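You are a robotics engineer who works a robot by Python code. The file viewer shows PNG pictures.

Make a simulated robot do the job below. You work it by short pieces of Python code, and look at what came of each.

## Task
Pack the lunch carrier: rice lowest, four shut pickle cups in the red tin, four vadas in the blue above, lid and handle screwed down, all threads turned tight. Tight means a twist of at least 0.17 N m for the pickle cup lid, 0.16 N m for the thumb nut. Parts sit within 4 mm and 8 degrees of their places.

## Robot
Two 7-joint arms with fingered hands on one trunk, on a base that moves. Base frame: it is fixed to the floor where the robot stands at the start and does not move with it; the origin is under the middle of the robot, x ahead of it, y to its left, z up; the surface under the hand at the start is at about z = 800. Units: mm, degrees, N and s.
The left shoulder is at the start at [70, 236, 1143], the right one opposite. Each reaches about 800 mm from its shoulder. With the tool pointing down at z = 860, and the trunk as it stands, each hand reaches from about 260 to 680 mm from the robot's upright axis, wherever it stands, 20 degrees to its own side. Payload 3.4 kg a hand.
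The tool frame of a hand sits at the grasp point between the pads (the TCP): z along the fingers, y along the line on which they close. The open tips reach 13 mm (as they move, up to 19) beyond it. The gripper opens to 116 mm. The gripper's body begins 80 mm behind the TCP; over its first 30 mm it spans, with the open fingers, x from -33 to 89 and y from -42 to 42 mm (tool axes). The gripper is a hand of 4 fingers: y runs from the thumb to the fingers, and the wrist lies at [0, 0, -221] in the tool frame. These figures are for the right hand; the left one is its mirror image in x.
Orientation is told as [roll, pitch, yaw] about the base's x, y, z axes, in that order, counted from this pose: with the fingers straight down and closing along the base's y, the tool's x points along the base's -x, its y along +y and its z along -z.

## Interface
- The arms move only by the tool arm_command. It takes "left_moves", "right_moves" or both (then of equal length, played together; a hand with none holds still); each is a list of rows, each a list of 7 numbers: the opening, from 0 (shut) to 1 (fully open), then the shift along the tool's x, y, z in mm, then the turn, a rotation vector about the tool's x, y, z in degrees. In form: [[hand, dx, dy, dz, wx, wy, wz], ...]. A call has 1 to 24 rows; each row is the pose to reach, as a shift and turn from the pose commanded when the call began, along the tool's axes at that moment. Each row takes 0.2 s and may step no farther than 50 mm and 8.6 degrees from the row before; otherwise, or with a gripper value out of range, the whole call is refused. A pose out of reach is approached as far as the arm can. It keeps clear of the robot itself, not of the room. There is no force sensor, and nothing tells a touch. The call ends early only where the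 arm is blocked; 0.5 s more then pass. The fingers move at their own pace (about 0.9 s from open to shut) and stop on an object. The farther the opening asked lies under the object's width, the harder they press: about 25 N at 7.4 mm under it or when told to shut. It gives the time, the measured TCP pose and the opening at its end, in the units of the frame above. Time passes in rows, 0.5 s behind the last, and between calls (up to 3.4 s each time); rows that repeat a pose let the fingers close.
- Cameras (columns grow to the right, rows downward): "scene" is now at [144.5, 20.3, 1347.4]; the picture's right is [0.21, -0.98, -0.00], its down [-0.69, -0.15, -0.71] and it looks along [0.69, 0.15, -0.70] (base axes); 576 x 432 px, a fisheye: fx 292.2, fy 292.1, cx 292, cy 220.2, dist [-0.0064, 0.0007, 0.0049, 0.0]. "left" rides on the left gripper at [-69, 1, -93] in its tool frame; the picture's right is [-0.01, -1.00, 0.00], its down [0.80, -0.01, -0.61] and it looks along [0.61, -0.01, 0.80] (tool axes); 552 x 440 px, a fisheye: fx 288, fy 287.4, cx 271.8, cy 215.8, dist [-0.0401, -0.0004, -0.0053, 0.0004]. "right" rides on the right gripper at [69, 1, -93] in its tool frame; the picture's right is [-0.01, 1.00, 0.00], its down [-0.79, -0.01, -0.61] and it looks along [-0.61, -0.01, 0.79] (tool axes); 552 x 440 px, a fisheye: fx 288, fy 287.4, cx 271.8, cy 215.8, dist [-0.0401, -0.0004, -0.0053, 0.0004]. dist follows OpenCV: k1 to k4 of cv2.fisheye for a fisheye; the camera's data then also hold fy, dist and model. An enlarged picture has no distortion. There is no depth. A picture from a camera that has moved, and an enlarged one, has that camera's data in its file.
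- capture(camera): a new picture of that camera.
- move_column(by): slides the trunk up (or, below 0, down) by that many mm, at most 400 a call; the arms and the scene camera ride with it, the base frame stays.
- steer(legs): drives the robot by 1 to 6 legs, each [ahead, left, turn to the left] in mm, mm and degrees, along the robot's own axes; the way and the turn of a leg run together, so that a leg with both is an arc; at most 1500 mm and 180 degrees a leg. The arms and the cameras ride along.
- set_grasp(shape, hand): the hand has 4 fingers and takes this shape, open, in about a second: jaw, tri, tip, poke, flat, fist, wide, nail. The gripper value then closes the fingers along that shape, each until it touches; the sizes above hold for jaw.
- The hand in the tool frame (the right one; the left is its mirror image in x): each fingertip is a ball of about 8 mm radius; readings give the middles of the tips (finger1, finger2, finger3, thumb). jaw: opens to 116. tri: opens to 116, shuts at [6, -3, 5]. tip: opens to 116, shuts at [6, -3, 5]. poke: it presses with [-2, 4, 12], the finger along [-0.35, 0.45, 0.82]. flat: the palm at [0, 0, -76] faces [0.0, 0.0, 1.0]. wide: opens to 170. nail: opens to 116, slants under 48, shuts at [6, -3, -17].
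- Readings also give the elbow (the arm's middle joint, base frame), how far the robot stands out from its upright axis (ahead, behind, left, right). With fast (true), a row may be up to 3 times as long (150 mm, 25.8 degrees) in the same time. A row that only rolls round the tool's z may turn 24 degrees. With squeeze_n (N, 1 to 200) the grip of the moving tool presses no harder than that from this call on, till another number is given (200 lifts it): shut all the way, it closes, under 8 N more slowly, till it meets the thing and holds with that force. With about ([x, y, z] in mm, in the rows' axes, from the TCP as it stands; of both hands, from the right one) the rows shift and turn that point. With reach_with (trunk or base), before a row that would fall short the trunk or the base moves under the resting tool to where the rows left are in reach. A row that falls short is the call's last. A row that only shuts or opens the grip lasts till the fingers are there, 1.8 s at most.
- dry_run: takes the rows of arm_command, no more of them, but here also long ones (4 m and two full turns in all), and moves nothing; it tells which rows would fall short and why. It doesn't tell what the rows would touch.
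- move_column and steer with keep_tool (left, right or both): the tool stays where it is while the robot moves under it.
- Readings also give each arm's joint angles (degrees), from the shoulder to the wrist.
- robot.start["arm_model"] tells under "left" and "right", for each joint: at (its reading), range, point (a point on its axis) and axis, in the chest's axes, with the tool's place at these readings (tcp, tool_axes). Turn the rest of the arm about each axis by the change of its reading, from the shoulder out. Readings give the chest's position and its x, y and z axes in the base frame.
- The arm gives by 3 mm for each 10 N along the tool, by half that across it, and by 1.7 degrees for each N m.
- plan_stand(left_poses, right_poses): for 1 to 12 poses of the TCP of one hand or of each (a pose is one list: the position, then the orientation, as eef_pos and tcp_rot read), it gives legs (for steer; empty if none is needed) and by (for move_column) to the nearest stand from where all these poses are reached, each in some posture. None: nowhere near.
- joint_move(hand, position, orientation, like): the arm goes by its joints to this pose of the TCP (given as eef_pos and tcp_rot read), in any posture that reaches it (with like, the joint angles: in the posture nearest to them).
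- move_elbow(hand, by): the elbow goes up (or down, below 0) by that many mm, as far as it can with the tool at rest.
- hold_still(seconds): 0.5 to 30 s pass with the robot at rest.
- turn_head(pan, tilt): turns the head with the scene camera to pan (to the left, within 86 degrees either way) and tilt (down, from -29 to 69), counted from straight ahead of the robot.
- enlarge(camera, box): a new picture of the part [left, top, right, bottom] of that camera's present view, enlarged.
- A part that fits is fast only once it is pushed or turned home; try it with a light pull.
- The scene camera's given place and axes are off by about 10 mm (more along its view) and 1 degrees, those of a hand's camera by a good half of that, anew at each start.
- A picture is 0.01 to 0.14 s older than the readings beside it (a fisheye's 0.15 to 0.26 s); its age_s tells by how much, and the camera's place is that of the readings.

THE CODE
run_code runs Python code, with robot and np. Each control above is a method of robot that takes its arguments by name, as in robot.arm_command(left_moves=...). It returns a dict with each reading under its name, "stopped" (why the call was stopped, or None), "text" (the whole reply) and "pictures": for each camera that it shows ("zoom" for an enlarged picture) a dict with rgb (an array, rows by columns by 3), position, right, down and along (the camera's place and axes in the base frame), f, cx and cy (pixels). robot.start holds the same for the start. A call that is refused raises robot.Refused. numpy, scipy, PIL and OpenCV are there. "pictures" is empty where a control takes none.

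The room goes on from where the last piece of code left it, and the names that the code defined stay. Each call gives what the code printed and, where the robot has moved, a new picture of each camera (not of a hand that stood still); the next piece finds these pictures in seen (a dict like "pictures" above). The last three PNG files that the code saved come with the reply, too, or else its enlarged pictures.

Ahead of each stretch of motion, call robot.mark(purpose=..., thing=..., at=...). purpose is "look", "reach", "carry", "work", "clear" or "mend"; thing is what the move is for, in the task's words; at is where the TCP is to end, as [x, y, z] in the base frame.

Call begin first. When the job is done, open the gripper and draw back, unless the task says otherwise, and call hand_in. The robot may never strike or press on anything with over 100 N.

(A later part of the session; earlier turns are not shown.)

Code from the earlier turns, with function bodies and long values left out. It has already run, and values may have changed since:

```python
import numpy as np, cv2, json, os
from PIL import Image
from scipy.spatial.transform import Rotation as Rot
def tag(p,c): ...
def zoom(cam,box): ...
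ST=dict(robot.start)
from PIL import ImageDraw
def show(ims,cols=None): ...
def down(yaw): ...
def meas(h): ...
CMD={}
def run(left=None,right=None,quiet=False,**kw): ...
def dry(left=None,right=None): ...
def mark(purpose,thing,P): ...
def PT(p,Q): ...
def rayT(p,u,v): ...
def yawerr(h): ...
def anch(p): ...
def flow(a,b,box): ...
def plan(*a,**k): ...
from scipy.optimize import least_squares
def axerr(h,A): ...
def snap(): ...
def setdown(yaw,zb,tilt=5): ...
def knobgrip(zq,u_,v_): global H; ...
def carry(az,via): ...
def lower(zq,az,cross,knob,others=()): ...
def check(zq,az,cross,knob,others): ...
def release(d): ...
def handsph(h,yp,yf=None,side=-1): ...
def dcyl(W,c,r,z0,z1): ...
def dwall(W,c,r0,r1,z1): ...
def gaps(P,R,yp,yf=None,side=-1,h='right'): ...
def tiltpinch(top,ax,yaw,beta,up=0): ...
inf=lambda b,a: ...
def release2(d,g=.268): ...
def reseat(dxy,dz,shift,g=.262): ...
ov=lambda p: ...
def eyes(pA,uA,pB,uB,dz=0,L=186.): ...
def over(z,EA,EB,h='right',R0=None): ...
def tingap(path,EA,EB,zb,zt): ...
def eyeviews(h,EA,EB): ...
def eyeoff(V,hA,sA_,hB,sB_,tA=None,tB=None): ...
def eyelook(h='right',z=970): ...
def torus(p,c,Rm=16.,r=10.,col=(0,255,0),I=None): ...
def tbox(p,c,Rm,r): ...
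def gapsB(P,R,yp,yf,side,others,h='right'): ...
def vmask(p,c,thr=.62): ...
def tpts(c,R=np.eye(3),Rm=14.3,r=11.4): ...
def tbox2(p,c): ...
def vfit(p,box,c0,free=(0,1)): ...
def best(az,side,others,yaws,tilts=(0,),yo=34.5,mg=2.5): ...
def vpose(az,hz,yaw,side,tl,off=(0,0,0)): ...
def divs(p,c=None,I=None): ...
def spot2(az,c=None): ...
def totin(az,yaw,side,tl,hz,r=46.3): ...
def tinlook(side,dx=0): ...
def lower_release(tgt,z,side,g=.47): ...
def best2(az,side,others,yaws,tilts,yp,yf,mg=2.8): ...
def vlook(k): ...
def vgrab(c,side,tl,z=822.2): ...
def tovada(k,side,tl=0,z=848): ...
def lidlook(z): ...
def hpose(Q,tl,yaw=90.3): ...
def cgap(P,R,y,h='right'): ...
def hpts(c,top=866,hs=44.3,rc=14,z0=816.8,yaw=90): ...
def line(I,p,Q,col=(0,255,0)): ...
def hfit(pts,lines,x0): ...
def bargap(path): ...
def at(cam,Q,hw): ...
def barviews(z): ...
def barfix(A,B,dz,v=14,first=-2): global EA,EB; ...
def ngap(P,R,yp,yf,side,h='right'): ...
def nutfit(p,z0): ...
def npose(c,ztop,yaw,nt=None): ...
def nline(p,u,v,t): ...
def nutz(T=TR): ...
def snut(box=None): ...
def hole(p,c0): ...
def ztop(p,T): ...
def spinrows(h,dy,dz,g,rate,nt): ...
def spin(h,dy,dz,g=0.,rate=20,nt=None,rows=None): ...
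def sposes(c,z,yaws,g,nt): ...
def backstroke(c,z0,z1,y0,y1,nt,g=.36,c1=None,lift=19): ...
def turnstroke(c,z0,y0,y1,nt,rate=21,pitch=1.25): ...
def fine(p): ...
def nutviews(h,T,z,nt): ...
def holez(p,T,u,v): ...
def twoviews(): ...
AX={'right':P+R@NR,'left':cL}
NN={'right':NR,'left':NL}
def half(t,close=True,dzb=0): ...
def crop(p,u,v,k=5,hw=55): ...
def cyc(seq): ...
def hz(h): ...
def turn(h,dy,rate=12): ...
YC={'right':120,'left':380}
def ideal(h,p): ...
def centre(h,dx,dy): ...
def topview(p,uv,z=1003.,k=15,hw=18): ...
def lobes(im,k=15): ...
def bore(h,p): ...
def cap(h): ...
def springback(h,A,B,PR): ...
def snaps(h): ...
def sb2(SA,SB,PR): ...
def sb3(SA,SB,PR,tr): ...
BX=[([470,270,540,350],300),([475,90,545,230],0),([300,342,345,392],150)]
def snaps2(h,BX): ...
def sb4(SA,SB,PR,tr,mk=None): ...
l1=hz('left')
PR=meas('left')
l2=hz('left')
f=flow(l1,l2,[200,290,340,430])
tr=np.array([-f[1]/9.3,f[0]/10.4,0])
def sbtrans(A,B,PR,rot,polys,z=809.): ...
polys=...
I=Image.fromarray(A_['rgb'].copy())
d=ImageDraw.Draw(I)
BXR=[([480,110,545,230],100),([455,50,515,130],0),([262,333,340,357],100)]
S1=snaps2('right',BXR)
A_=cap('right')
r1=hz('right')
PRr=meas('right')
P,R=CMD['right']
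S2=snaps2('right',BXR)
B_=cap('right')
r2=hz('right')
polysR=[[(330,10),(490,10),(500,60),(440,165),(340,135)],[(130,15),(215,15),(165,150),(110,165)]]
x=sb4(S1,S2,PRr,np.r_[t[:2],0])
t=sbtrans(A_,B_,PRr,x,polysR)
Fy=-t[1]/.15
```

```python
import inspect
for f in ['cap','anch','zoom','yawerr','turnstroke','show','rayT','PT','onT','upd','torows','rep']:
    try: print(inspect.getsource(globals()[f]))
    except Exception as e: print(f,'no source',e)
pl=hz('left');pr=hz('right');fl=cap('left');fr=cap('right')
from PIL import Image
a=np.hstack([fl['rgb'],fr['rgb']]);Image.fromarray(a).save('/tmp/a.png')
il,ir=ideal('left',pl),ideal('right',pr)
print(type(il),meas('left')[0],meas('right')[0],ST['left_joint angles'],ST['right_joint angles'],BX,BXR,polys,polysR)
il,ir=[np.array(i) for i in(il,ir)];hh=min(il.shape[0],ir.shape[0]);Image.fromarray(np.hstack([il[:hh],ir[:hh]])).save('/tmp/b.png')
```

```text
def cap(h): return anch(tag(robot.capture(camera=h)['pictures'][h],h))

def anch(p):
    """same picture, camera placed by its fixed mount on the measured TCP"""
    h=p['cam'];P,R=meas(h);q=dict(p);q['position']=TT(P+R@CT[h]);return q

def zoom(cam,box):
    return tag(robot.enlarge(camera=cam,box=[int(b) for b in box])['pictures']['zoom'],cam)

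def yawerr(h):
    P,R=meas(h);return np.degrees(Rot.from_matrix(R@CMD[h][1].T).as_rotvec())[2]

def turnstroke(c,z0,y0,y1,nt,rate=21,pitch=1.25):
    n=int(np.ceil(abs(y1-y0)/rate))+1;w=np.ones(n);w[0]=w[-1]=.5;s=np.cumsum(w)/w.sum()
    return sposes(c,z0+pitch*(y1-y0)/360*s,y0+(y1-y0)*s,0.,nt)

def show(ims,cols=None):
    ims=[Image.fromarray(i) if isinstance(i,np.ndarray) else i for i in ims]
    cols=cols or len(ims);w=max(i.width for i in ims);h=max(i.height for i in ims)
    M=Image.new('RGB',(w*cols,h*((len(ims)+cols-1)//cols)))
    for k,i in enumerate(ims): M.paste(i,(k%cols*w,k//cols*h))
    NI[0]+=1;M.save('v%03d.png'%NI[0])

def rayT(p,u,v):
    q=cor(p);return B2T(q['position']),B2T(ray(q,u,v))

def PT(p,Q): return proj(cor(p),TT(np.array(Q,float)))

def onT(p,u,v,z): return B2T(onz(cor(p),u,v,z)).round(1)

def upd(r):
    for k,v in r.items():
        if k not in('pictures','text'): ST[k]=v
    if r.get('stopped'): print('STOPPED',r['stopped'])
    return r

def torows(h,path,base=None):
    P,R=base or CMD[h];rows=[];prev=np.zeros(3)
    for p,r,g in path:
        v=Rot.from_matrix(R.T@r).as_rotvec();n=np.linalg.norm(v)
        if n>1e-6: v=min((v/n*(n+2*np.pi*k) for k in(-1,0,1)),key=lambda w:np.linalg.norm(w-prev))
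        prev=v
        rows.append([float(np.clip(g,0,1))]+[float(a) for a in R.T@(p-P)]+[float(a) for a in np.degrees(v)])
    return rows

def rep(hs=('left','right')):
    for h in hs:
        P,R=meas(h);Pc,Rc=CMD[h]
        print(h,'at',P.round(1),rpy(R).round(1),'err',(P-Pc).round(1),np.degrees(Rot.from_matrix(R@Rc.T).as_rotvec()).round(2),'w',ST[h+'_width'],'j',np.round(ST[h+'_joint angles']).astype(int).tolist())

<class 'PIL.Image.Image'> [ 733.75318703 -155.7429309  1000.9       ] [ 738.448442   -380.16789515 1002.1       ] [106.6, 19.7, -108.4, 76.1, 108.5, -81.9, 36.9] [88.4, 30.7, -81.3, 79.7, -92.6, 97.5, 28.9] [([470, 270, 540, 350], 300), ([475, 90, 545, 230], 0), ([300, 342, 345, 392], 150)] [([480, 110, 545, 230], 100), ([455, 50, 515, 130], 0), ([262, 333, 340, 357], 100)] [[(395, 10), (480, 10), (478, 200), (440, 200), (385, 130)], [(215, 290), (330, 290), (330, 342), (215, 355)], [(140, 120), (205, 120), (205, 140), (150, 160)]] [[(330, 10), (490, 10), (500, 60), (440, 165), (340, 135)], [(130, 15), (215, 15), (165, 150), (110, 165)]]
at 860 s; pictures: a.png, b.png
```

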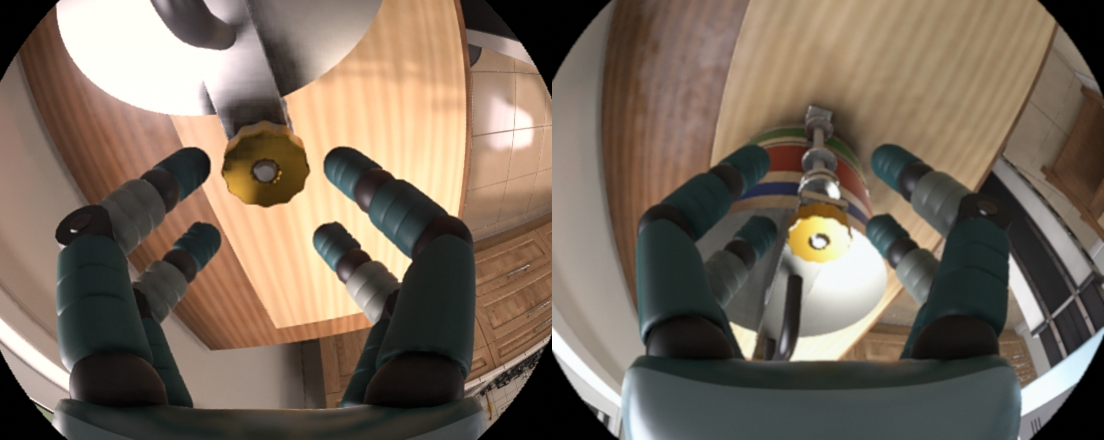

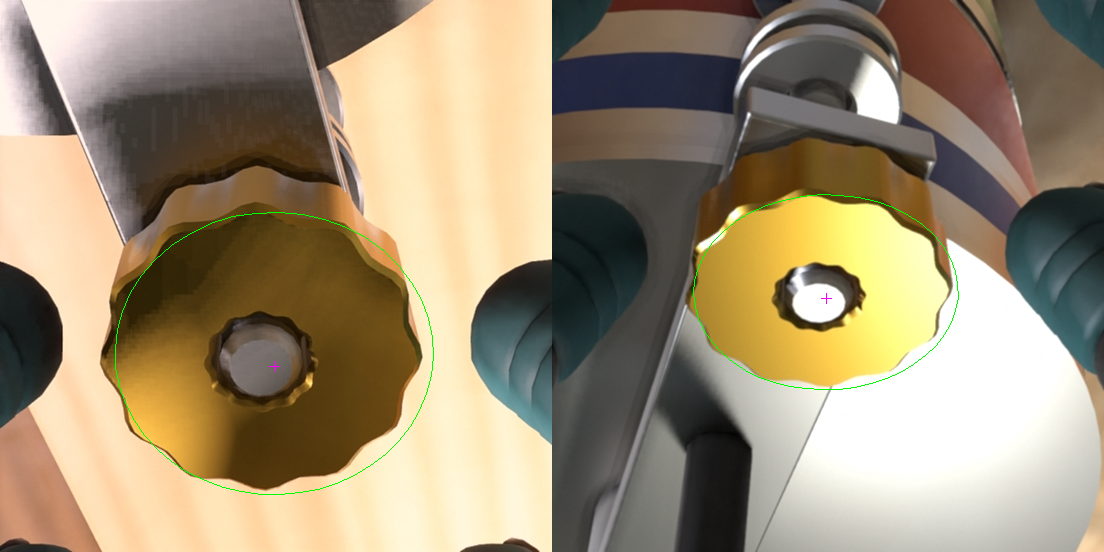

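```python
AX['left']=AX['left']+CMD['left'][1]@[0,1.15,0];AX['right']=AX['right']+CMD['right'][1]@[0,-.6,0]
pL=sposes(AX['left'],CMD['left'][0][2],[261.5,269.5],.33,NN['left']);pR=sposes(AX['right'],CMD['right'][0][2],[103.5,97.8],.33,NN['right'])
for h,p in(('left',pL),('right',pR)):
    print(h,[(ngap(P,R,27,27,-1,h) ) for P,R,g in p])
```

```text
left [(35.3, 8.7), (34.6, 8.9)]
right [(33.1, 8.5), (35.6, 8.9)]
at 860 s; pictures: none, as the robot has not moved
```

```python
mark('reach','thumb nut',pL[-1][0]);run(left=pL,right=pR);YC['left']=269.5;YC['right']=97.8
cap('left');pl=hz('left');pr=hz('right')
il,ir=[np.array(i) for i in(ideal('left',pl),ideal('right',pr))];hh=min(il.shape[0],ir.shape[0]);Image.fromarray(np.hstack([il[:hh],ir[:hh]])).save('/tmp/b.png')
print(ST['left_fingertips'],ST['right_fingertips'])
```

```text
left at [ 729.8 -156.6 1001.2] [ -0.4   0.  -90.2] err [-0.8  1.  -0.7] [0.  0.4 0.3] w 37.3 j [108, 20, -111, 77, 110, -80, 53]
right at [ 735.5 -380.8 1002.6] [ 0.4 -0.3 97.9] err [ 1.7 -0.8  1.4] [0.24 0.44 0.1 ] w 37.8 j [88, 31, -81, 81, -93, 98, 41]
[[-18.8, 26.4, 4.7], [18.9, 28.9, 5.0], [18.6, -26.8, 4.7], [-19.4, -27.4, 4.8]] [[18.5, 27.0, 5.5], [-19.4, 28.6, 4.7], [-18.9, -27.3, 5.4], [18.7, -28.4, 5.5]]
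at 861 s; pictures: scene, right, left, b.png
```

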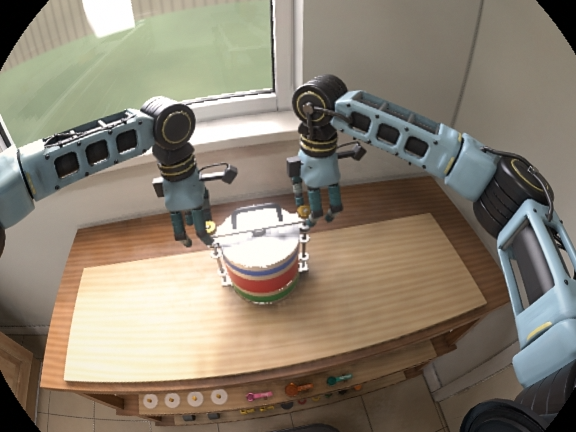

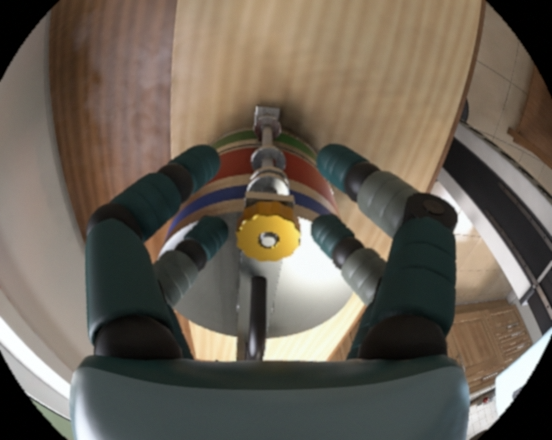

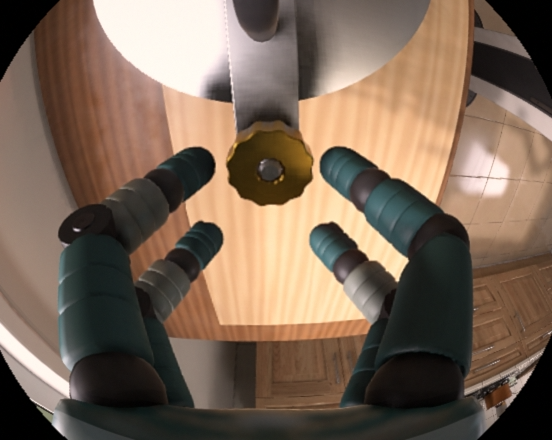

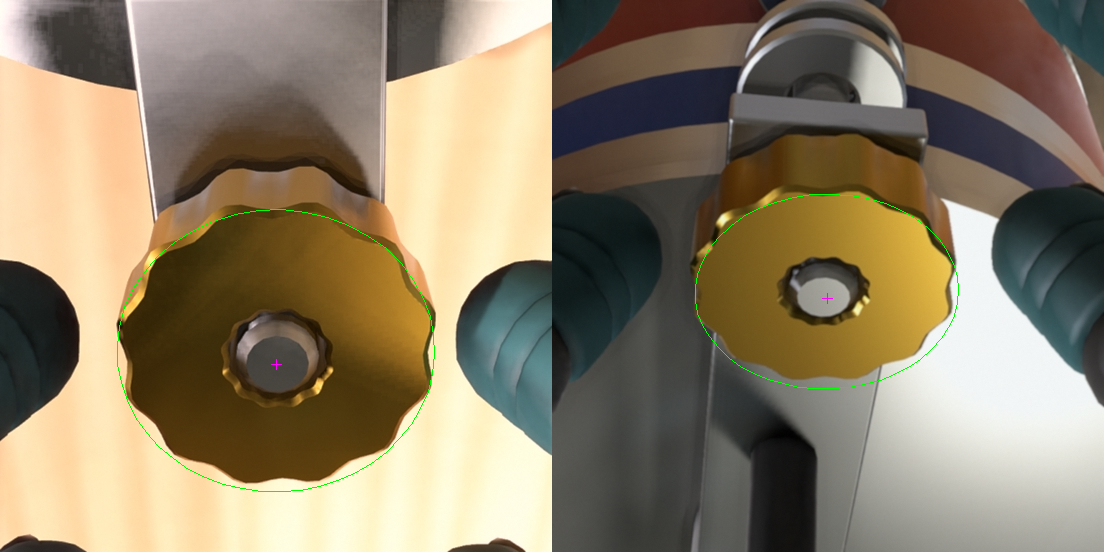

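```python
pp={}
for h,(dx,dy) in(('left',(0,-.45)),('right',(.5,0))):
    c_=centre(h,dx,dy);y0=YC[h]
    pp[h]=c_+sposes(AX[h],CMD[h][0][2],y0-np.array([2.,5.,7.2,8.,8.]),0.,NN[h]);YC[h]=y0-8
mark('work','thumb nut',pp['left'][-1][0]);r=run(**pp)
LA={h:anch(tag(r['pictures'][h],h)) for h in pp};PRS={h:meas(h) for h in pp}
print({h:(round(yawerr(h),2),ST[h+'_fingertips']) for h in pp},[r['pictures'][h].get('age_s') for h in pp],ST.get('time'))
LA2={h:cap(h) for h in pp};print([LA2[h].get('age_s') for h in pp])
```

```text
left at [ 732.5 -154.5 1000.5] [ -0.6  -0.2 -97.8] err [-0.3  3.4 -1.4] [-0.11  0.62  0.7 ] w 16.2 j [107, 20, -110, 76, 110, -81, 45]
right at [ 733.2 -382.1 1001.9] [ 0.3 -0.1 90.8] err [ 2.  -1.4  0.7] [0.1 0.3 1. ] w 4.6 j [88, 32, -81, 82, -93, 98, 48]
Traceback (most recent call last):
  File "code354", line 6, in <module>
    LA={h:anch(tag(r['pictures'][h],h)) for h in pp};PRS={h:meas(h) for h in pp}
                   ~~~~~~~~~~~~~^^^
KeyError: 'left'
at 865 s; pictures: scene, right, left
```

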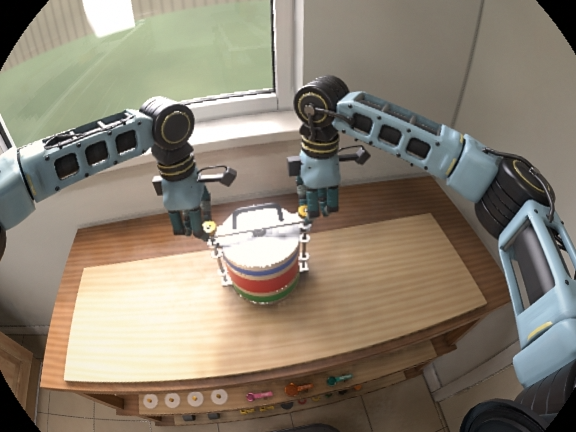

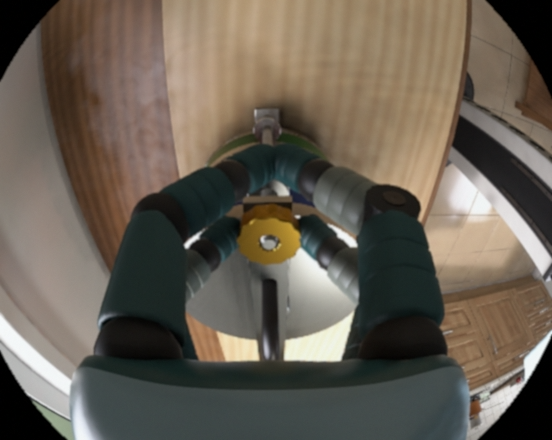

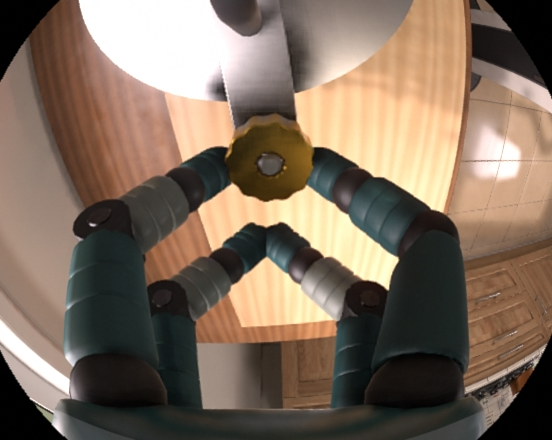

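```python
PRS={h:meas(h) for h in pp};print({h:(round(yawerr(h),2),ST[h+'_fingertips']) for h in pp})
LA0={h:anch(tag(dict(seen[h]),h)) for h in pp}
BXL2=[([470,265,540,350],300),([475,90,545,230],0),([285,352,335,398],150)]
BXR2=[([470,195,545,280],0),([452,285,525,365],250),([475,55,520,125],0)]
BXS={'left':BXL2,'right':BXR2}
LA={h:cap(h) for h in pp};S1={h:[(anch(zoom(h,b)),z) for b,z in BXS[h]] for h in pp}
LA3={h:cap(h) for h in pp}
show([s[0]['rgb'] for h in pp for s in S1[h]],3)
```

```text
{'left': (np.float64(0.7), [[-19.0, 17.6, 4.9], [19.6, 5.3, 3.4], [19.2, -3.9, 4.2], [-18.6, -19.2, 4.4]]), 'right': (np.float64(1.0), [[19.2, 7.0, 4.2], [-18.8, 18.7, 3.8], [-19.1, -19.1, 4.3], [19.3, -2.0, 3.7]])}
at 865 s; pictures: v268.png
```

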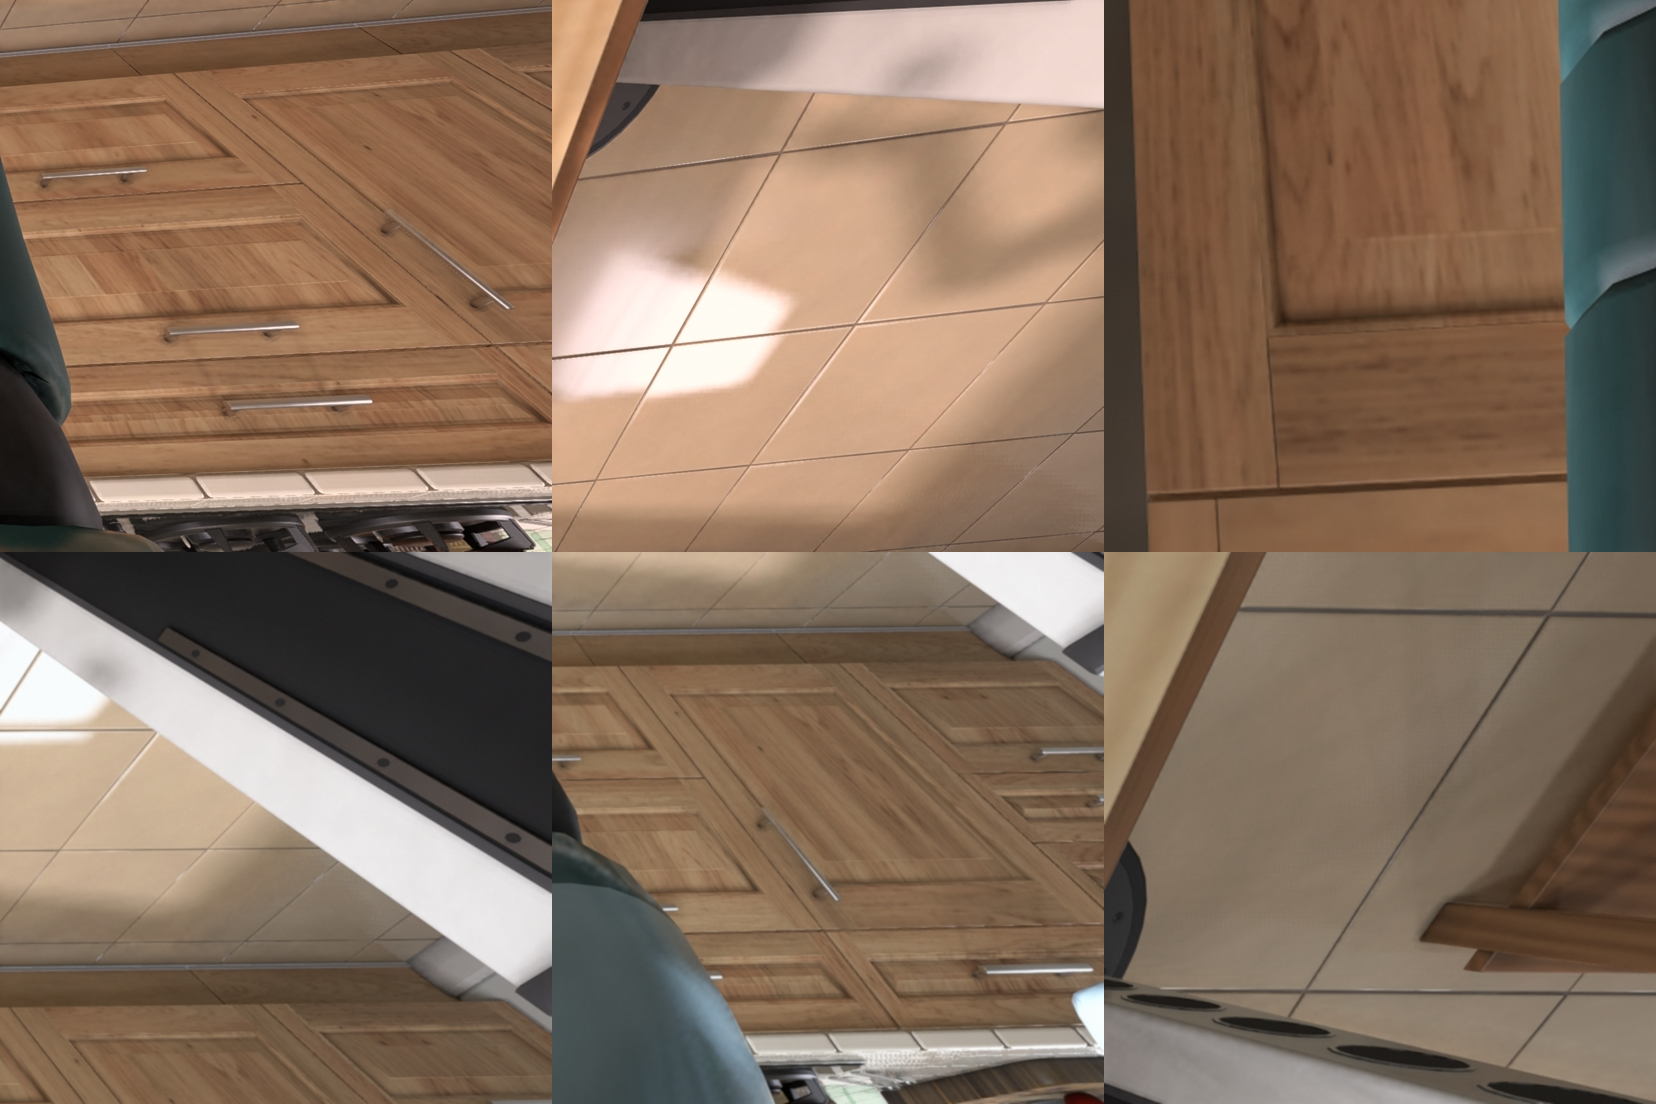

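```python
BXS['right'][0]=([470,235,505,275],0);S1['right'][0]=(anch(zoom('right',BXS['right'][0][0])),0)
NL={h:hz(h) for h in pp}
mark('clear','thumb nut',CMD['left'][0]);run(**{h:[(CMD[h][0],CMD[h][1],.36)]*2 for h in pp})
LB={h:cap(h) for h in pp};LB={h:cap(h) for h in pp};S2={h:[(anch(zoom(h,b)),z) for b,z in BXS[h]] for h in pp}
PO={'left':[[(418,10),(462,10),(465,200),(440,200),(390,125),(340,120),(340,90),(400,60)],[(240,290),(325,290),(325,338),(240,340)],[(60,40),(90,50),(140,95),(205,112),(205,135),(120,160),(70,160)]],
    'right':[[(300,10),(458,10),(462,60),(440,170),(350,140),(310,95)],[(70,60),(110,15),(240,15),(235,100),(190,150),(120,175),(70,160)]]}
for h in pp:
    tr=np.zeros(3)
    for it in range(2):
        x=sb4(S1[h],S2[h],PRS[h],tr);t=sbtrans(LA3[h],LB[h],PRS[h],x,PO[h]);tr=np.r_[t[:2],0]
    Fy=-t[1]/.15;print(h,'Fy %.1f N'%Fy,'twist %.3f N m (wrist %.3f)'%(x[2]/1.7-Fy*.019,x[2]/1.7),'lag now %.2f'%yawerr(h))
```

```text
left at [ 731.9 -155.8  999.6] [ -0.4  -0.2 -98.2] err [-0.9  2.1 -2.3] [-0.14  0.42  0.3 ] w 42.8 j [107, 20, -110, 76, 110, -81, 44]
right at [ 733.1 -381.4 1003.2] [ 0.3 -0.2 89.9] err [ 2.  -0.7  2. ] [0.2 0.3 0.1] w 42.4 j [88, 32, -81, 82, -93, 98, 49]
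 patch 0 4 [-2.05 -9.69]
 patch 1 2 [  1.07 -11.13]
 patch 2 4 [10.6   2.07]
turn [ 0.477 -0.1    0.374] sd [0.067 0.045 0.037] rms 1.63
tool shift [-0.36  1.4   0.91] sd [0.05 0.03 0.02]
 patch 0 4 [-2.05 -9.69]
 patch 1 2 [  1.07 -11.13]
 patch 2 4 [10.6   2.07]
turn [ 0.483 -0.097  0.342] sd [0.054 0.037 0.03 ] rms 1.32
tool shift [-0.3   1.4   0.91] sd [0.04 0.02 0.02]
left Fy -9.4 N twist 0.379 N m (wrist 0.201) lag now 0.30
 patch 0 2 [-12.47  -1.72]
 patch 1 2 [ 6.48 -5.92]
 patch 2 0 [0.84 4.61]
turn [-0.649  0.636  0.277] sd [0.067 0.079 0.051] rms 0.97
tool shift [-0.93 -3.11  0.84] sd [0.06 0.06 0.03]
 patch 0 2 [-12.47  -1.72]
 patch 1 2 [ 6.48 -5.92]
 patch 2 0 [0.84 4.61]
turn [-0.7    0.663  0.224] sd [0.066 0.079 0.051] rms 0.96
tool shift [-0.95 -3.3   0.84] sd [0.06 0.06 0.03]
right Fy 22.0 N twist -0.287 N m (wrist 0.132) lag now 0.10
at 866 s; pictures: scene, right, left, 1627_zoom.png, 1628_zoom.png, 1629_zoom.png
```

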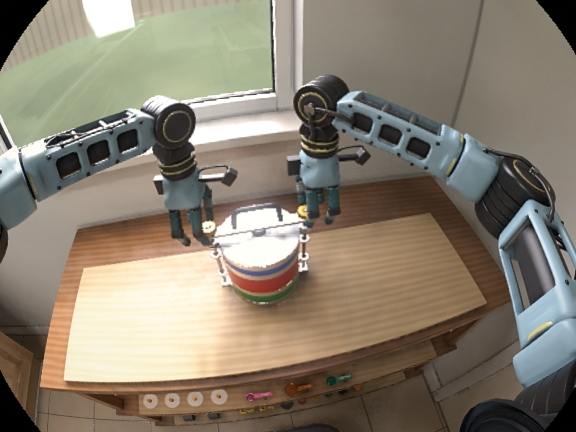

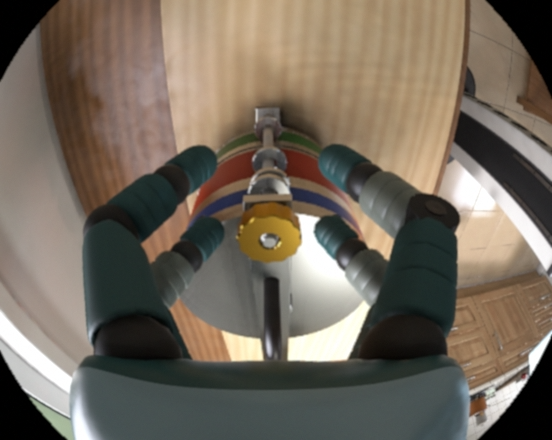

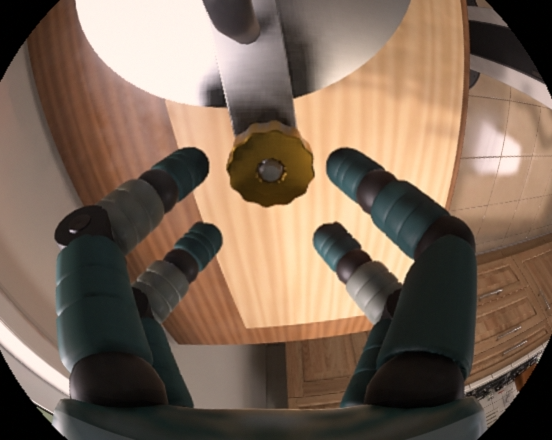

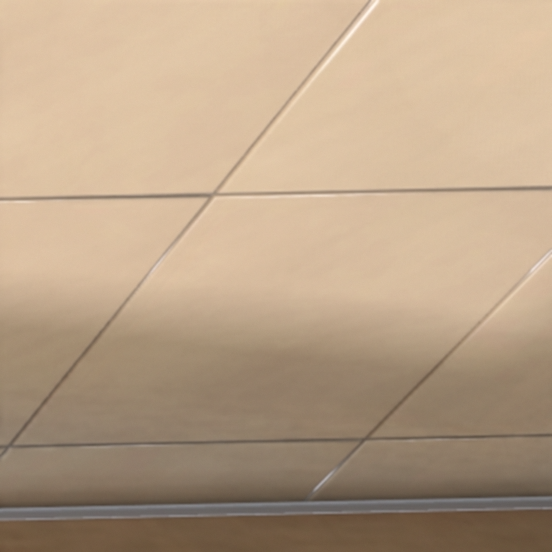

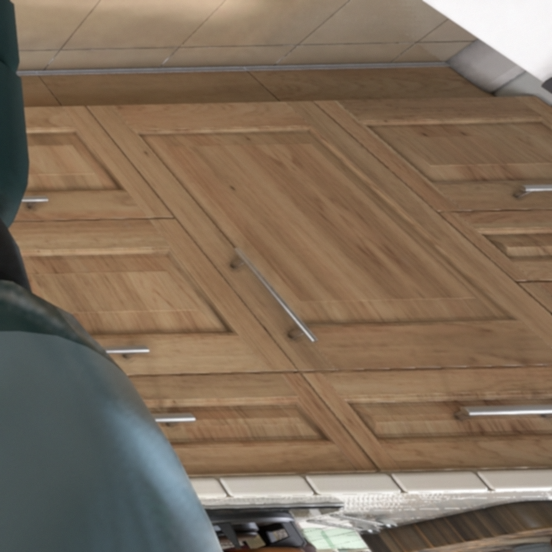

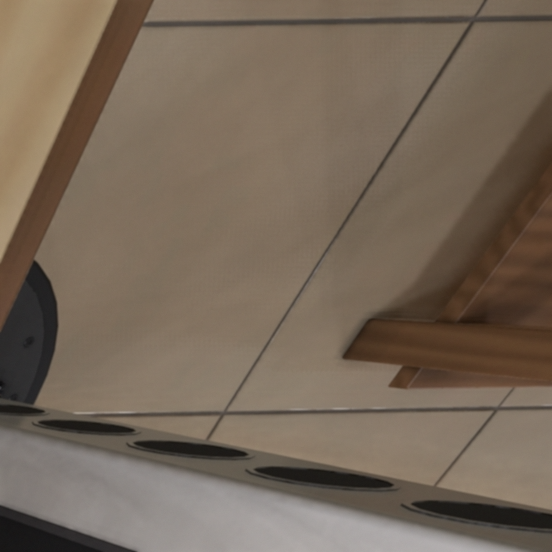

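```python
from scipy.ndimage import map_coordinates as mc
def prep(p,s,S):
    g=cv2.GaussianBlur(np.log(cv2.cvtColor(p['rgb'],cv2.COLOR_RGB2GRAY).astype(np.float32)+10),(0,0),s);return g-cv2.GaussianBlur(g,(0,0),S)
def dense(pairs,PR,x0=np.zeros(6),scales=(4,2,1),verbose=True):
    P,R=PR;items=[]
    for A,B,z,m,zs in pairs:
        g=prep(A,1.*zs,4*zs);gy,gx=np.gradient(g);mag=np.hypot(gx,gy)*(m>0);vv,uu=np.nonzero(mag>np.percentile(mag[m>0],55))
        k=np.random.RandomState(0).permutation(len(uu))[:1500];uv=np.c_[uu[k],vv[k]].astype(float);X=[]
        for u,v in uv:
            o_,dv=rayT(A,u,v);X.append(o_+dv*min((z-o_[2])/dv[2],2500/np.linalg.norm(dv)) if dv[2]<0 else o_+dv*2000/np.linalg.norm(dv))
        X=np.array(X);items.append((A,B,uv,X,PT(A,X),zs))
    x=x0.copy()
    for sc in scales:
        G=[(mc(prep(A,sc*zs*.8,4*zs*max(1,sc*.7)),uv.T[::-1],order=1),prep(B,sc*zs*.8,4*zs*max(1,sc*.7))) for A,B,uv,X,u0,zs in items]
        def res(x,parts=False):
            Q=Rot.from_rotvec(x[3:],degrees=True).as_matrix();o=[]
            for (A,B,uv,X,u0,zs),(a,gb) in zip(items,G):
                w=uv+PT(A,P+(((X-P)@R-x[:3])@Q)@R.T)-u0;b=mc(gb,w.T[::-1],order=1,mode='nearest');o.append(b/ b.std()-a/a.std())
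            return o if parts else np.concatenate(o)
        jac=lambda x:np.array([(res(x+e)-res(x-e))/(2*e.sum()) for e in np.diag([.05]*3+[.01]*3)]).T
        s=least_squares(res,x,jac=jac,loss='soft_l1',f_scale=.3,x_scale=[1,1,1,.2,.2,.2],max_nfev=25);x=s.x
    sd=np.sqrt(np.diag(np.linalg.inv(s.jac.T@s.jac)))*s.fun.std()*3
    if verbose: print('shift',x[:3].round(2),'turn',x[3:].round(3),'sd',sd.round(3),'res',[round(float(np.median(np.abs(o))),2) for o in res(x,True)])
    return x
def zmask(A,B,extra=None):
    hsv=[cv2.cvtColor(cv2.GaussianBlur(p['rgb'],(0,0),2),cv2.COLOR_RGB2HSV) for p in(A,B)];bad=np.any([((q[...,0]>60)&(q[...,0]<115)&(q[...,1]>25))|(q[...,2]<45) for q in hsv],0).astype(np.uint8)
    m=np.zeros(bad.shape,np.uint8);m[40:-40,40:-40]=1;m[cv2.dilate(cv2.morphologyEx(bad,cv2.MORPH_OPEN,np.ones((9,9))),np.ones((70,70)))>0]=0
    for q in extra or []: cv2.fillPoly(m,[np.array(q)],0)
    return m
EX={'left':[None,[[(0,0),(552,0),(552,150),(130,150),(0,290)]],None],'right':[None,[[(330,0),(552,0),(552,170)]],[[(0,0),(190,0),(90,330),(552,500),(552,552),(0,552)]]]}
XS={}
for h in pp:
    m=np.zeros(LB[h]['rgb'].shape[:2],np.uint8)
    for q in PO[h]: cv2.fillPoly(m,[np.array(q)],1)
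    prs=[(A,B,z,zmask(A,B,e),2.5) for (A,z),(B,_),e in zip(S1[h],S2[h],EX[h])]
    for A in(LA3[h],LA[h]):
        x=dense(prs+[(A,LB[h],809.,m,1.)],PRS[h]);XS[h]=x
    Fy=-x[1]/.15;print(h,'Fy %.1f twist %.3f wrist %.3f'%(Fy,x[5]/1.7-Fy*.019,x[5]/1.7))
```

```text
shift [-2.27  0.69 -0.36] turn [ 0.359 -0.075  1.115] sd [0.113 0.055 0.069 0.003 0.002 0.002] res [0.05, 0.05, 0.03, 0.07]
shift [-2.3   0.71 -0.28] turn [ 0.36  -0.073  1.115] sd [0.111 0.057 0.069 0.003 0.002 0.002] res [0.04, 0.05, 0.03, 0.08]
left Fy -4.7 twist 0.746 wrist 0.656
shift [-0.76  0.15 -1.3 ] turn [ 0.175 -0.178  1.202] sd [0.211 0.158 0.217 0.009 0.008 0.006] res [0.07, 0.05, 0.05, 0.17]
shift [-0.15  0.18 -1.13] turn [ 0.172 -0.188  1.216] sd [0.26  0.16  0.228 0.009 0.008 0.007] res [0.06, 0.04, 0.05, 0.16]
right Fy -1.2 twist 0.738 wrist 0.715
at 866 s; pictures: none, as the robot has not moved
```

```python
pl=hz('left');pr=hz('right')
def nutc(p,uv):
    tv=topview(p,uv);return tv
il,ir=[np.array(i) for i in(ideal('left',pl),ideal('right',pr))]
tl,tr_=topview(pl,(282,357)),topview(pr,(278,292));print(lobes(tl),lobes(tr_))
show([il,ir,tl,tr_],2)
print({k:ST[k] for k in ST if 'elbow' in k or 'chest' in k or 'base' in k})
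print(robot.start['left_eef_pos'],robot.start['right_eef_pos'],robot.start['left_tcp_rot'],robot.start['right_tcp_rot'])
```

```text
[np.float64(16.5), np.float64(0.03), np.float64(15.2), np.float64(0.2)] [np.float64(7.7), np.float64(0.01), np.float64(23.4), np.float64(0.17)]
{'left_elbow': [468.2, 246.2, 1260.3], 'right_elbow': [684.2, -379.6, 1185.5], 'chest position': [269.2, -150.4, 1191.7], 'chest axes': [[0.9401, 0.3409, -0.0035], [-0.3409, 0.9401, 0.0003], [0.0034, 0.0009, 1.0]]}
[374.8, 171.0, 1051.1] [556.5, -120.0, 1101.9] [-0.1, 0.0, 0.0] [0.0, 0.2, 0.0]
at 866 s; pictures: v269.png
```

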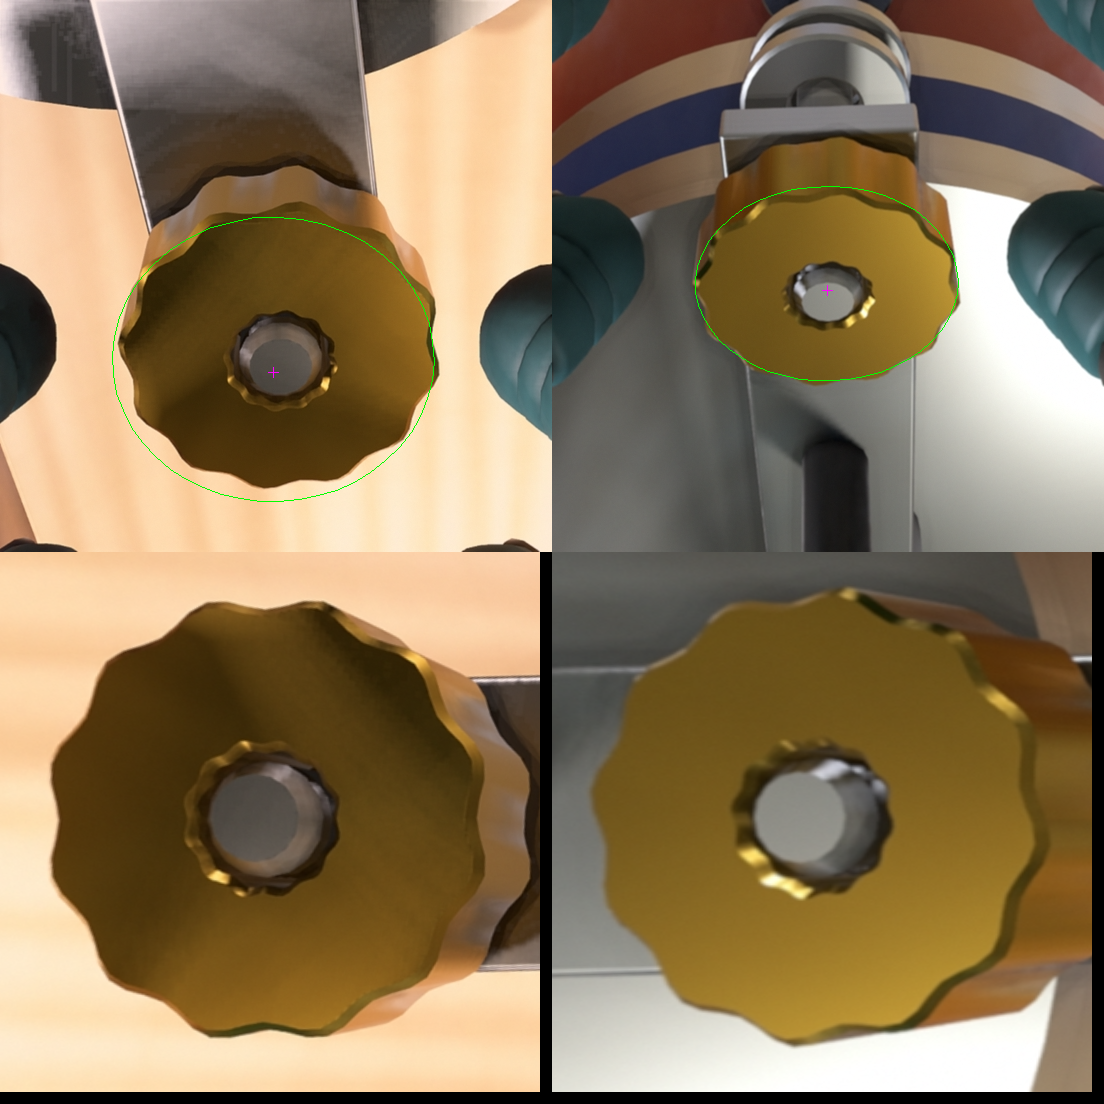

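```python
PLc,RL=CMD['left'];PRc,RR=CMD['right']
eL=np.array([670,-75,1105.]);eR=np.array([670,-455,1105.])
wL=plan('left',[(PLc+[0,0,50],None,.36,110),(eL,down(255),.6,190)],.4)
wR=plan('right',[(PRc+[0,0,50],None,.36,110),(eR,down(90),.6,190)],.4)
dry(left=wL,right=wR)
for h,w in(('left',wL),('right',wR)):
    print(h,[(P.round(0).tolist(),round(g,2),ngap(P,R,8+58*g,8+58*g,-1,h)) for P,R,g in w])
```

```text
8 rows; every row is in reach
left fingertips at the last pose, as now bent (base frame): [[685.0, 145.0, 1100.0], [680.0, 183.0, 1100.0], [623.0, 178.0, 1099.0], [627.0, 140.0, 1100.0]]
right fingertips at the last pose, as now bent (base frame): [[769.0, -224.0, 1101.0], [755.0, -189.0, 1102.0], [809.0, -169.0, 1102.0], [822.0, -204.0, 1101.0]]
left [([733.0, -158.0, 1007.0], 0.36, (39.0, 13.2)), ([733.0, -158.0, 1022.0], 0.36, (39.2, 24.6)), ([732.0, -156.0, 1041.0], 0.36, (43.5, 41.4)), ([723.0, -145.0, 1058.0], 0.4, (56.6, 56.9)), ([706.0, -123.0, 1074.0], 0.46, (79.1, 73.5)), ([688.0, -99.0, 1090.0], 0.53, (106.3, 94.7)), ([675.0, -81.0, 1101.0], 0.58, (127.2, 112.2)), ([670.0, -75.0, 1105.0], 0.6, (134.8, 118.9))]
right [([731.0, -381.0, 1006.0], 0.36, (40.4, 13.7)), ([731.0, -381.0, 1020.0], 0.36, (40.5, 24.6)), ([730.0, -382.0, 1039.0], 0.36, (44.0, 40.6)), ([722.0, -391.0, 1057.0], 0.39, (56.3, 55.7)), ([706.0, -411.0, 1073.0], 0.46, (77.6, 72.1)), ([688.0, -433.0, 1089.0], 0.53, (104.2, 93.5)), ([675.0, -449.0, 1101.0], 0.58, (124.9, 111.0)), ([670.0, -455.0, 1105.0], 0.6, (132.4, 117.5))]
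at 866 s; pictures: scene
```

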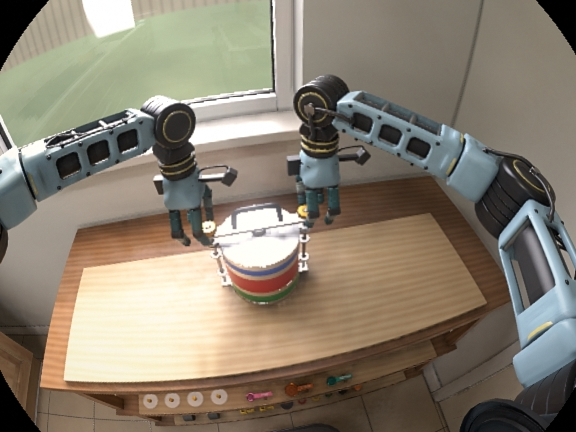

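```python
mark('clear','lunch carrier',eL);run(left=wL,right=wR)
zs=zoom('scene',[195,190,330,320]);z2=zoom('scene',[195,205,245,255]);z3=zoom('scene',[280,195,325,240])
show([zs['rgb'],z2['rgb'],z3['rgb']],3)
```

```text
left at [ 669.3  -72.7 1105.1] [-1.000e-01 -5.000e-01 -1.046e+02] err [-0.7  2.3  0.1] [-0.46  0.22  0.4 ] w 67.8 j [121, 40, -105, 96, 114, -93, 39]
right at [ 672.2 -456.7 1104.6] [ 0.3 -0.2 89.9] err [ 2.2 -1.7 -0.4] [ 0.2  0.3 -0.1] w 68.4 j [101, 49, -80, 97, -80, 107, 50]
at 868 s; pictures: scene, right, left, v270.png
```

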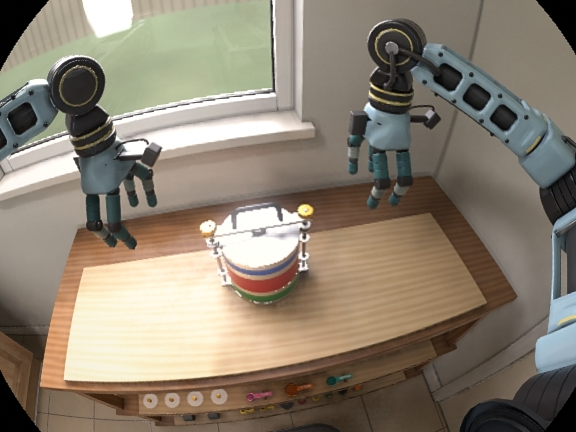

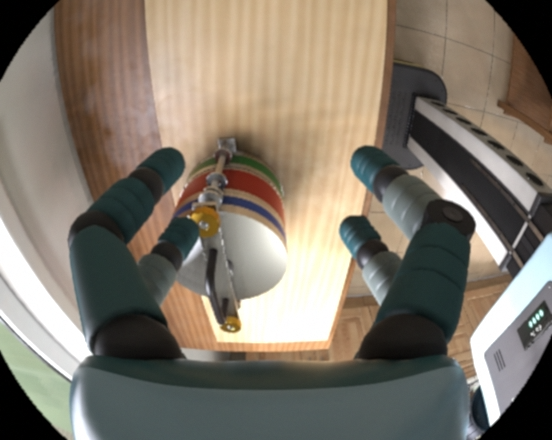

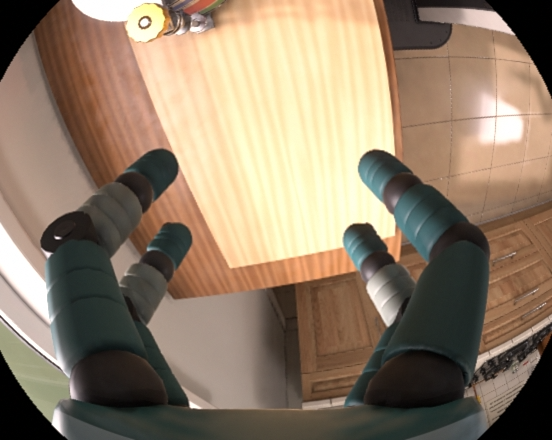

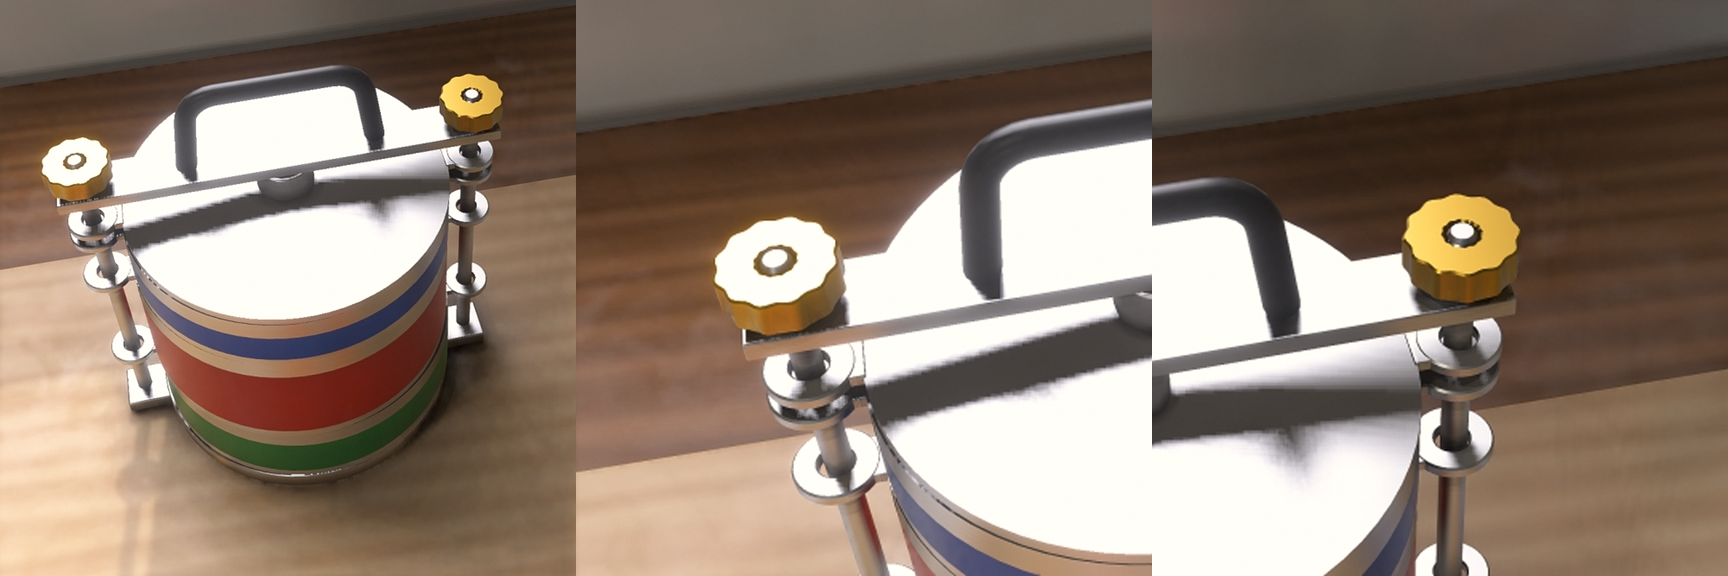

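```python
z1=zoom('right',[175,175,240,245]);z2=zoom('right',[205,295,255,345]);z3=zoom('left',[115,0,225,60]);z4=zoom('right',[165,130,300,310])
show([z1['rgb'],z2['rgb'],z3['rgb'],z4['rgb']],2)
```

```text
at 868 s; pictures: v271.png
```

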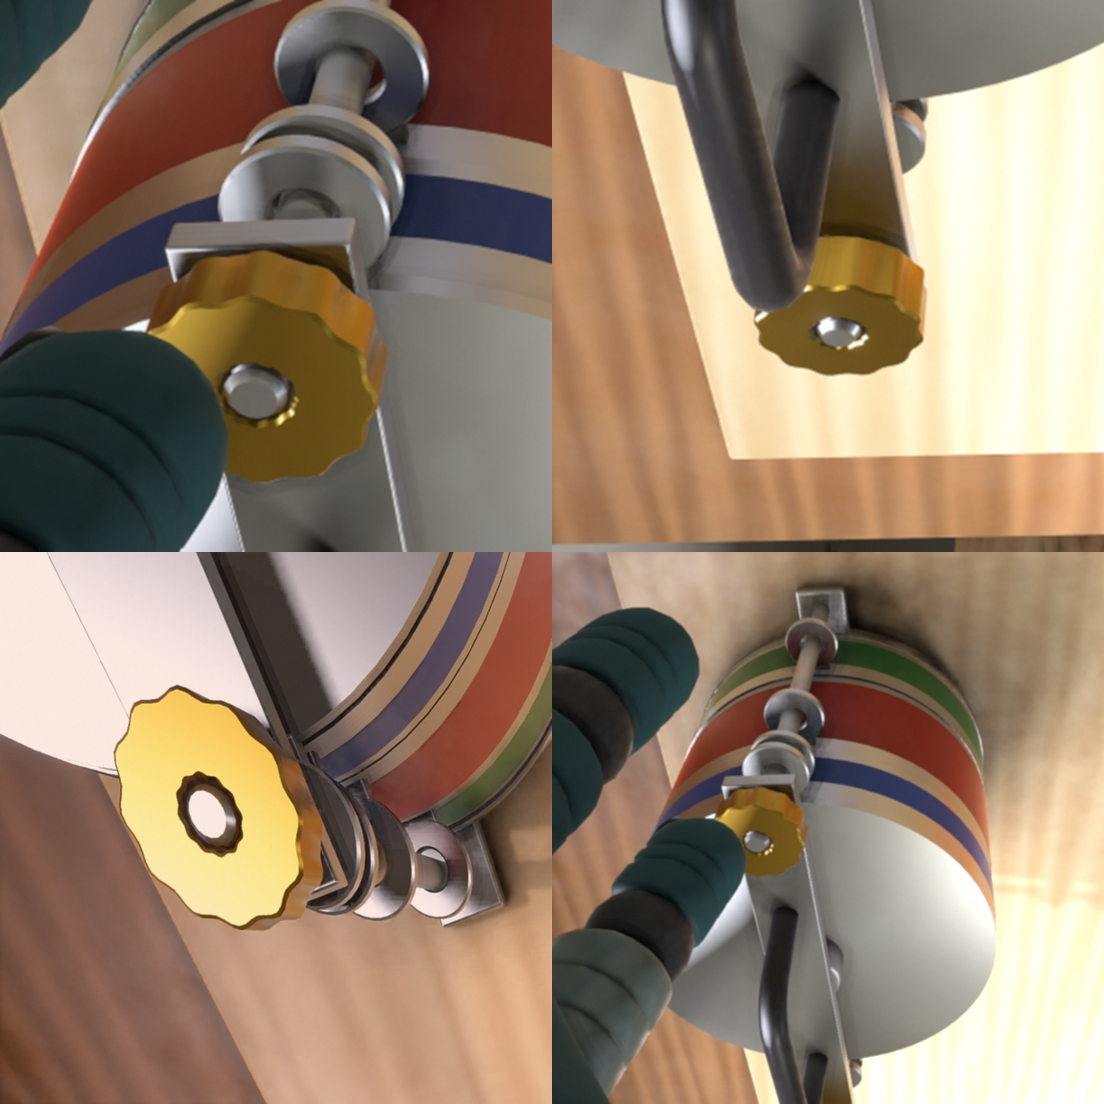

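Request:
hand_in()

```text
Handed in.
```

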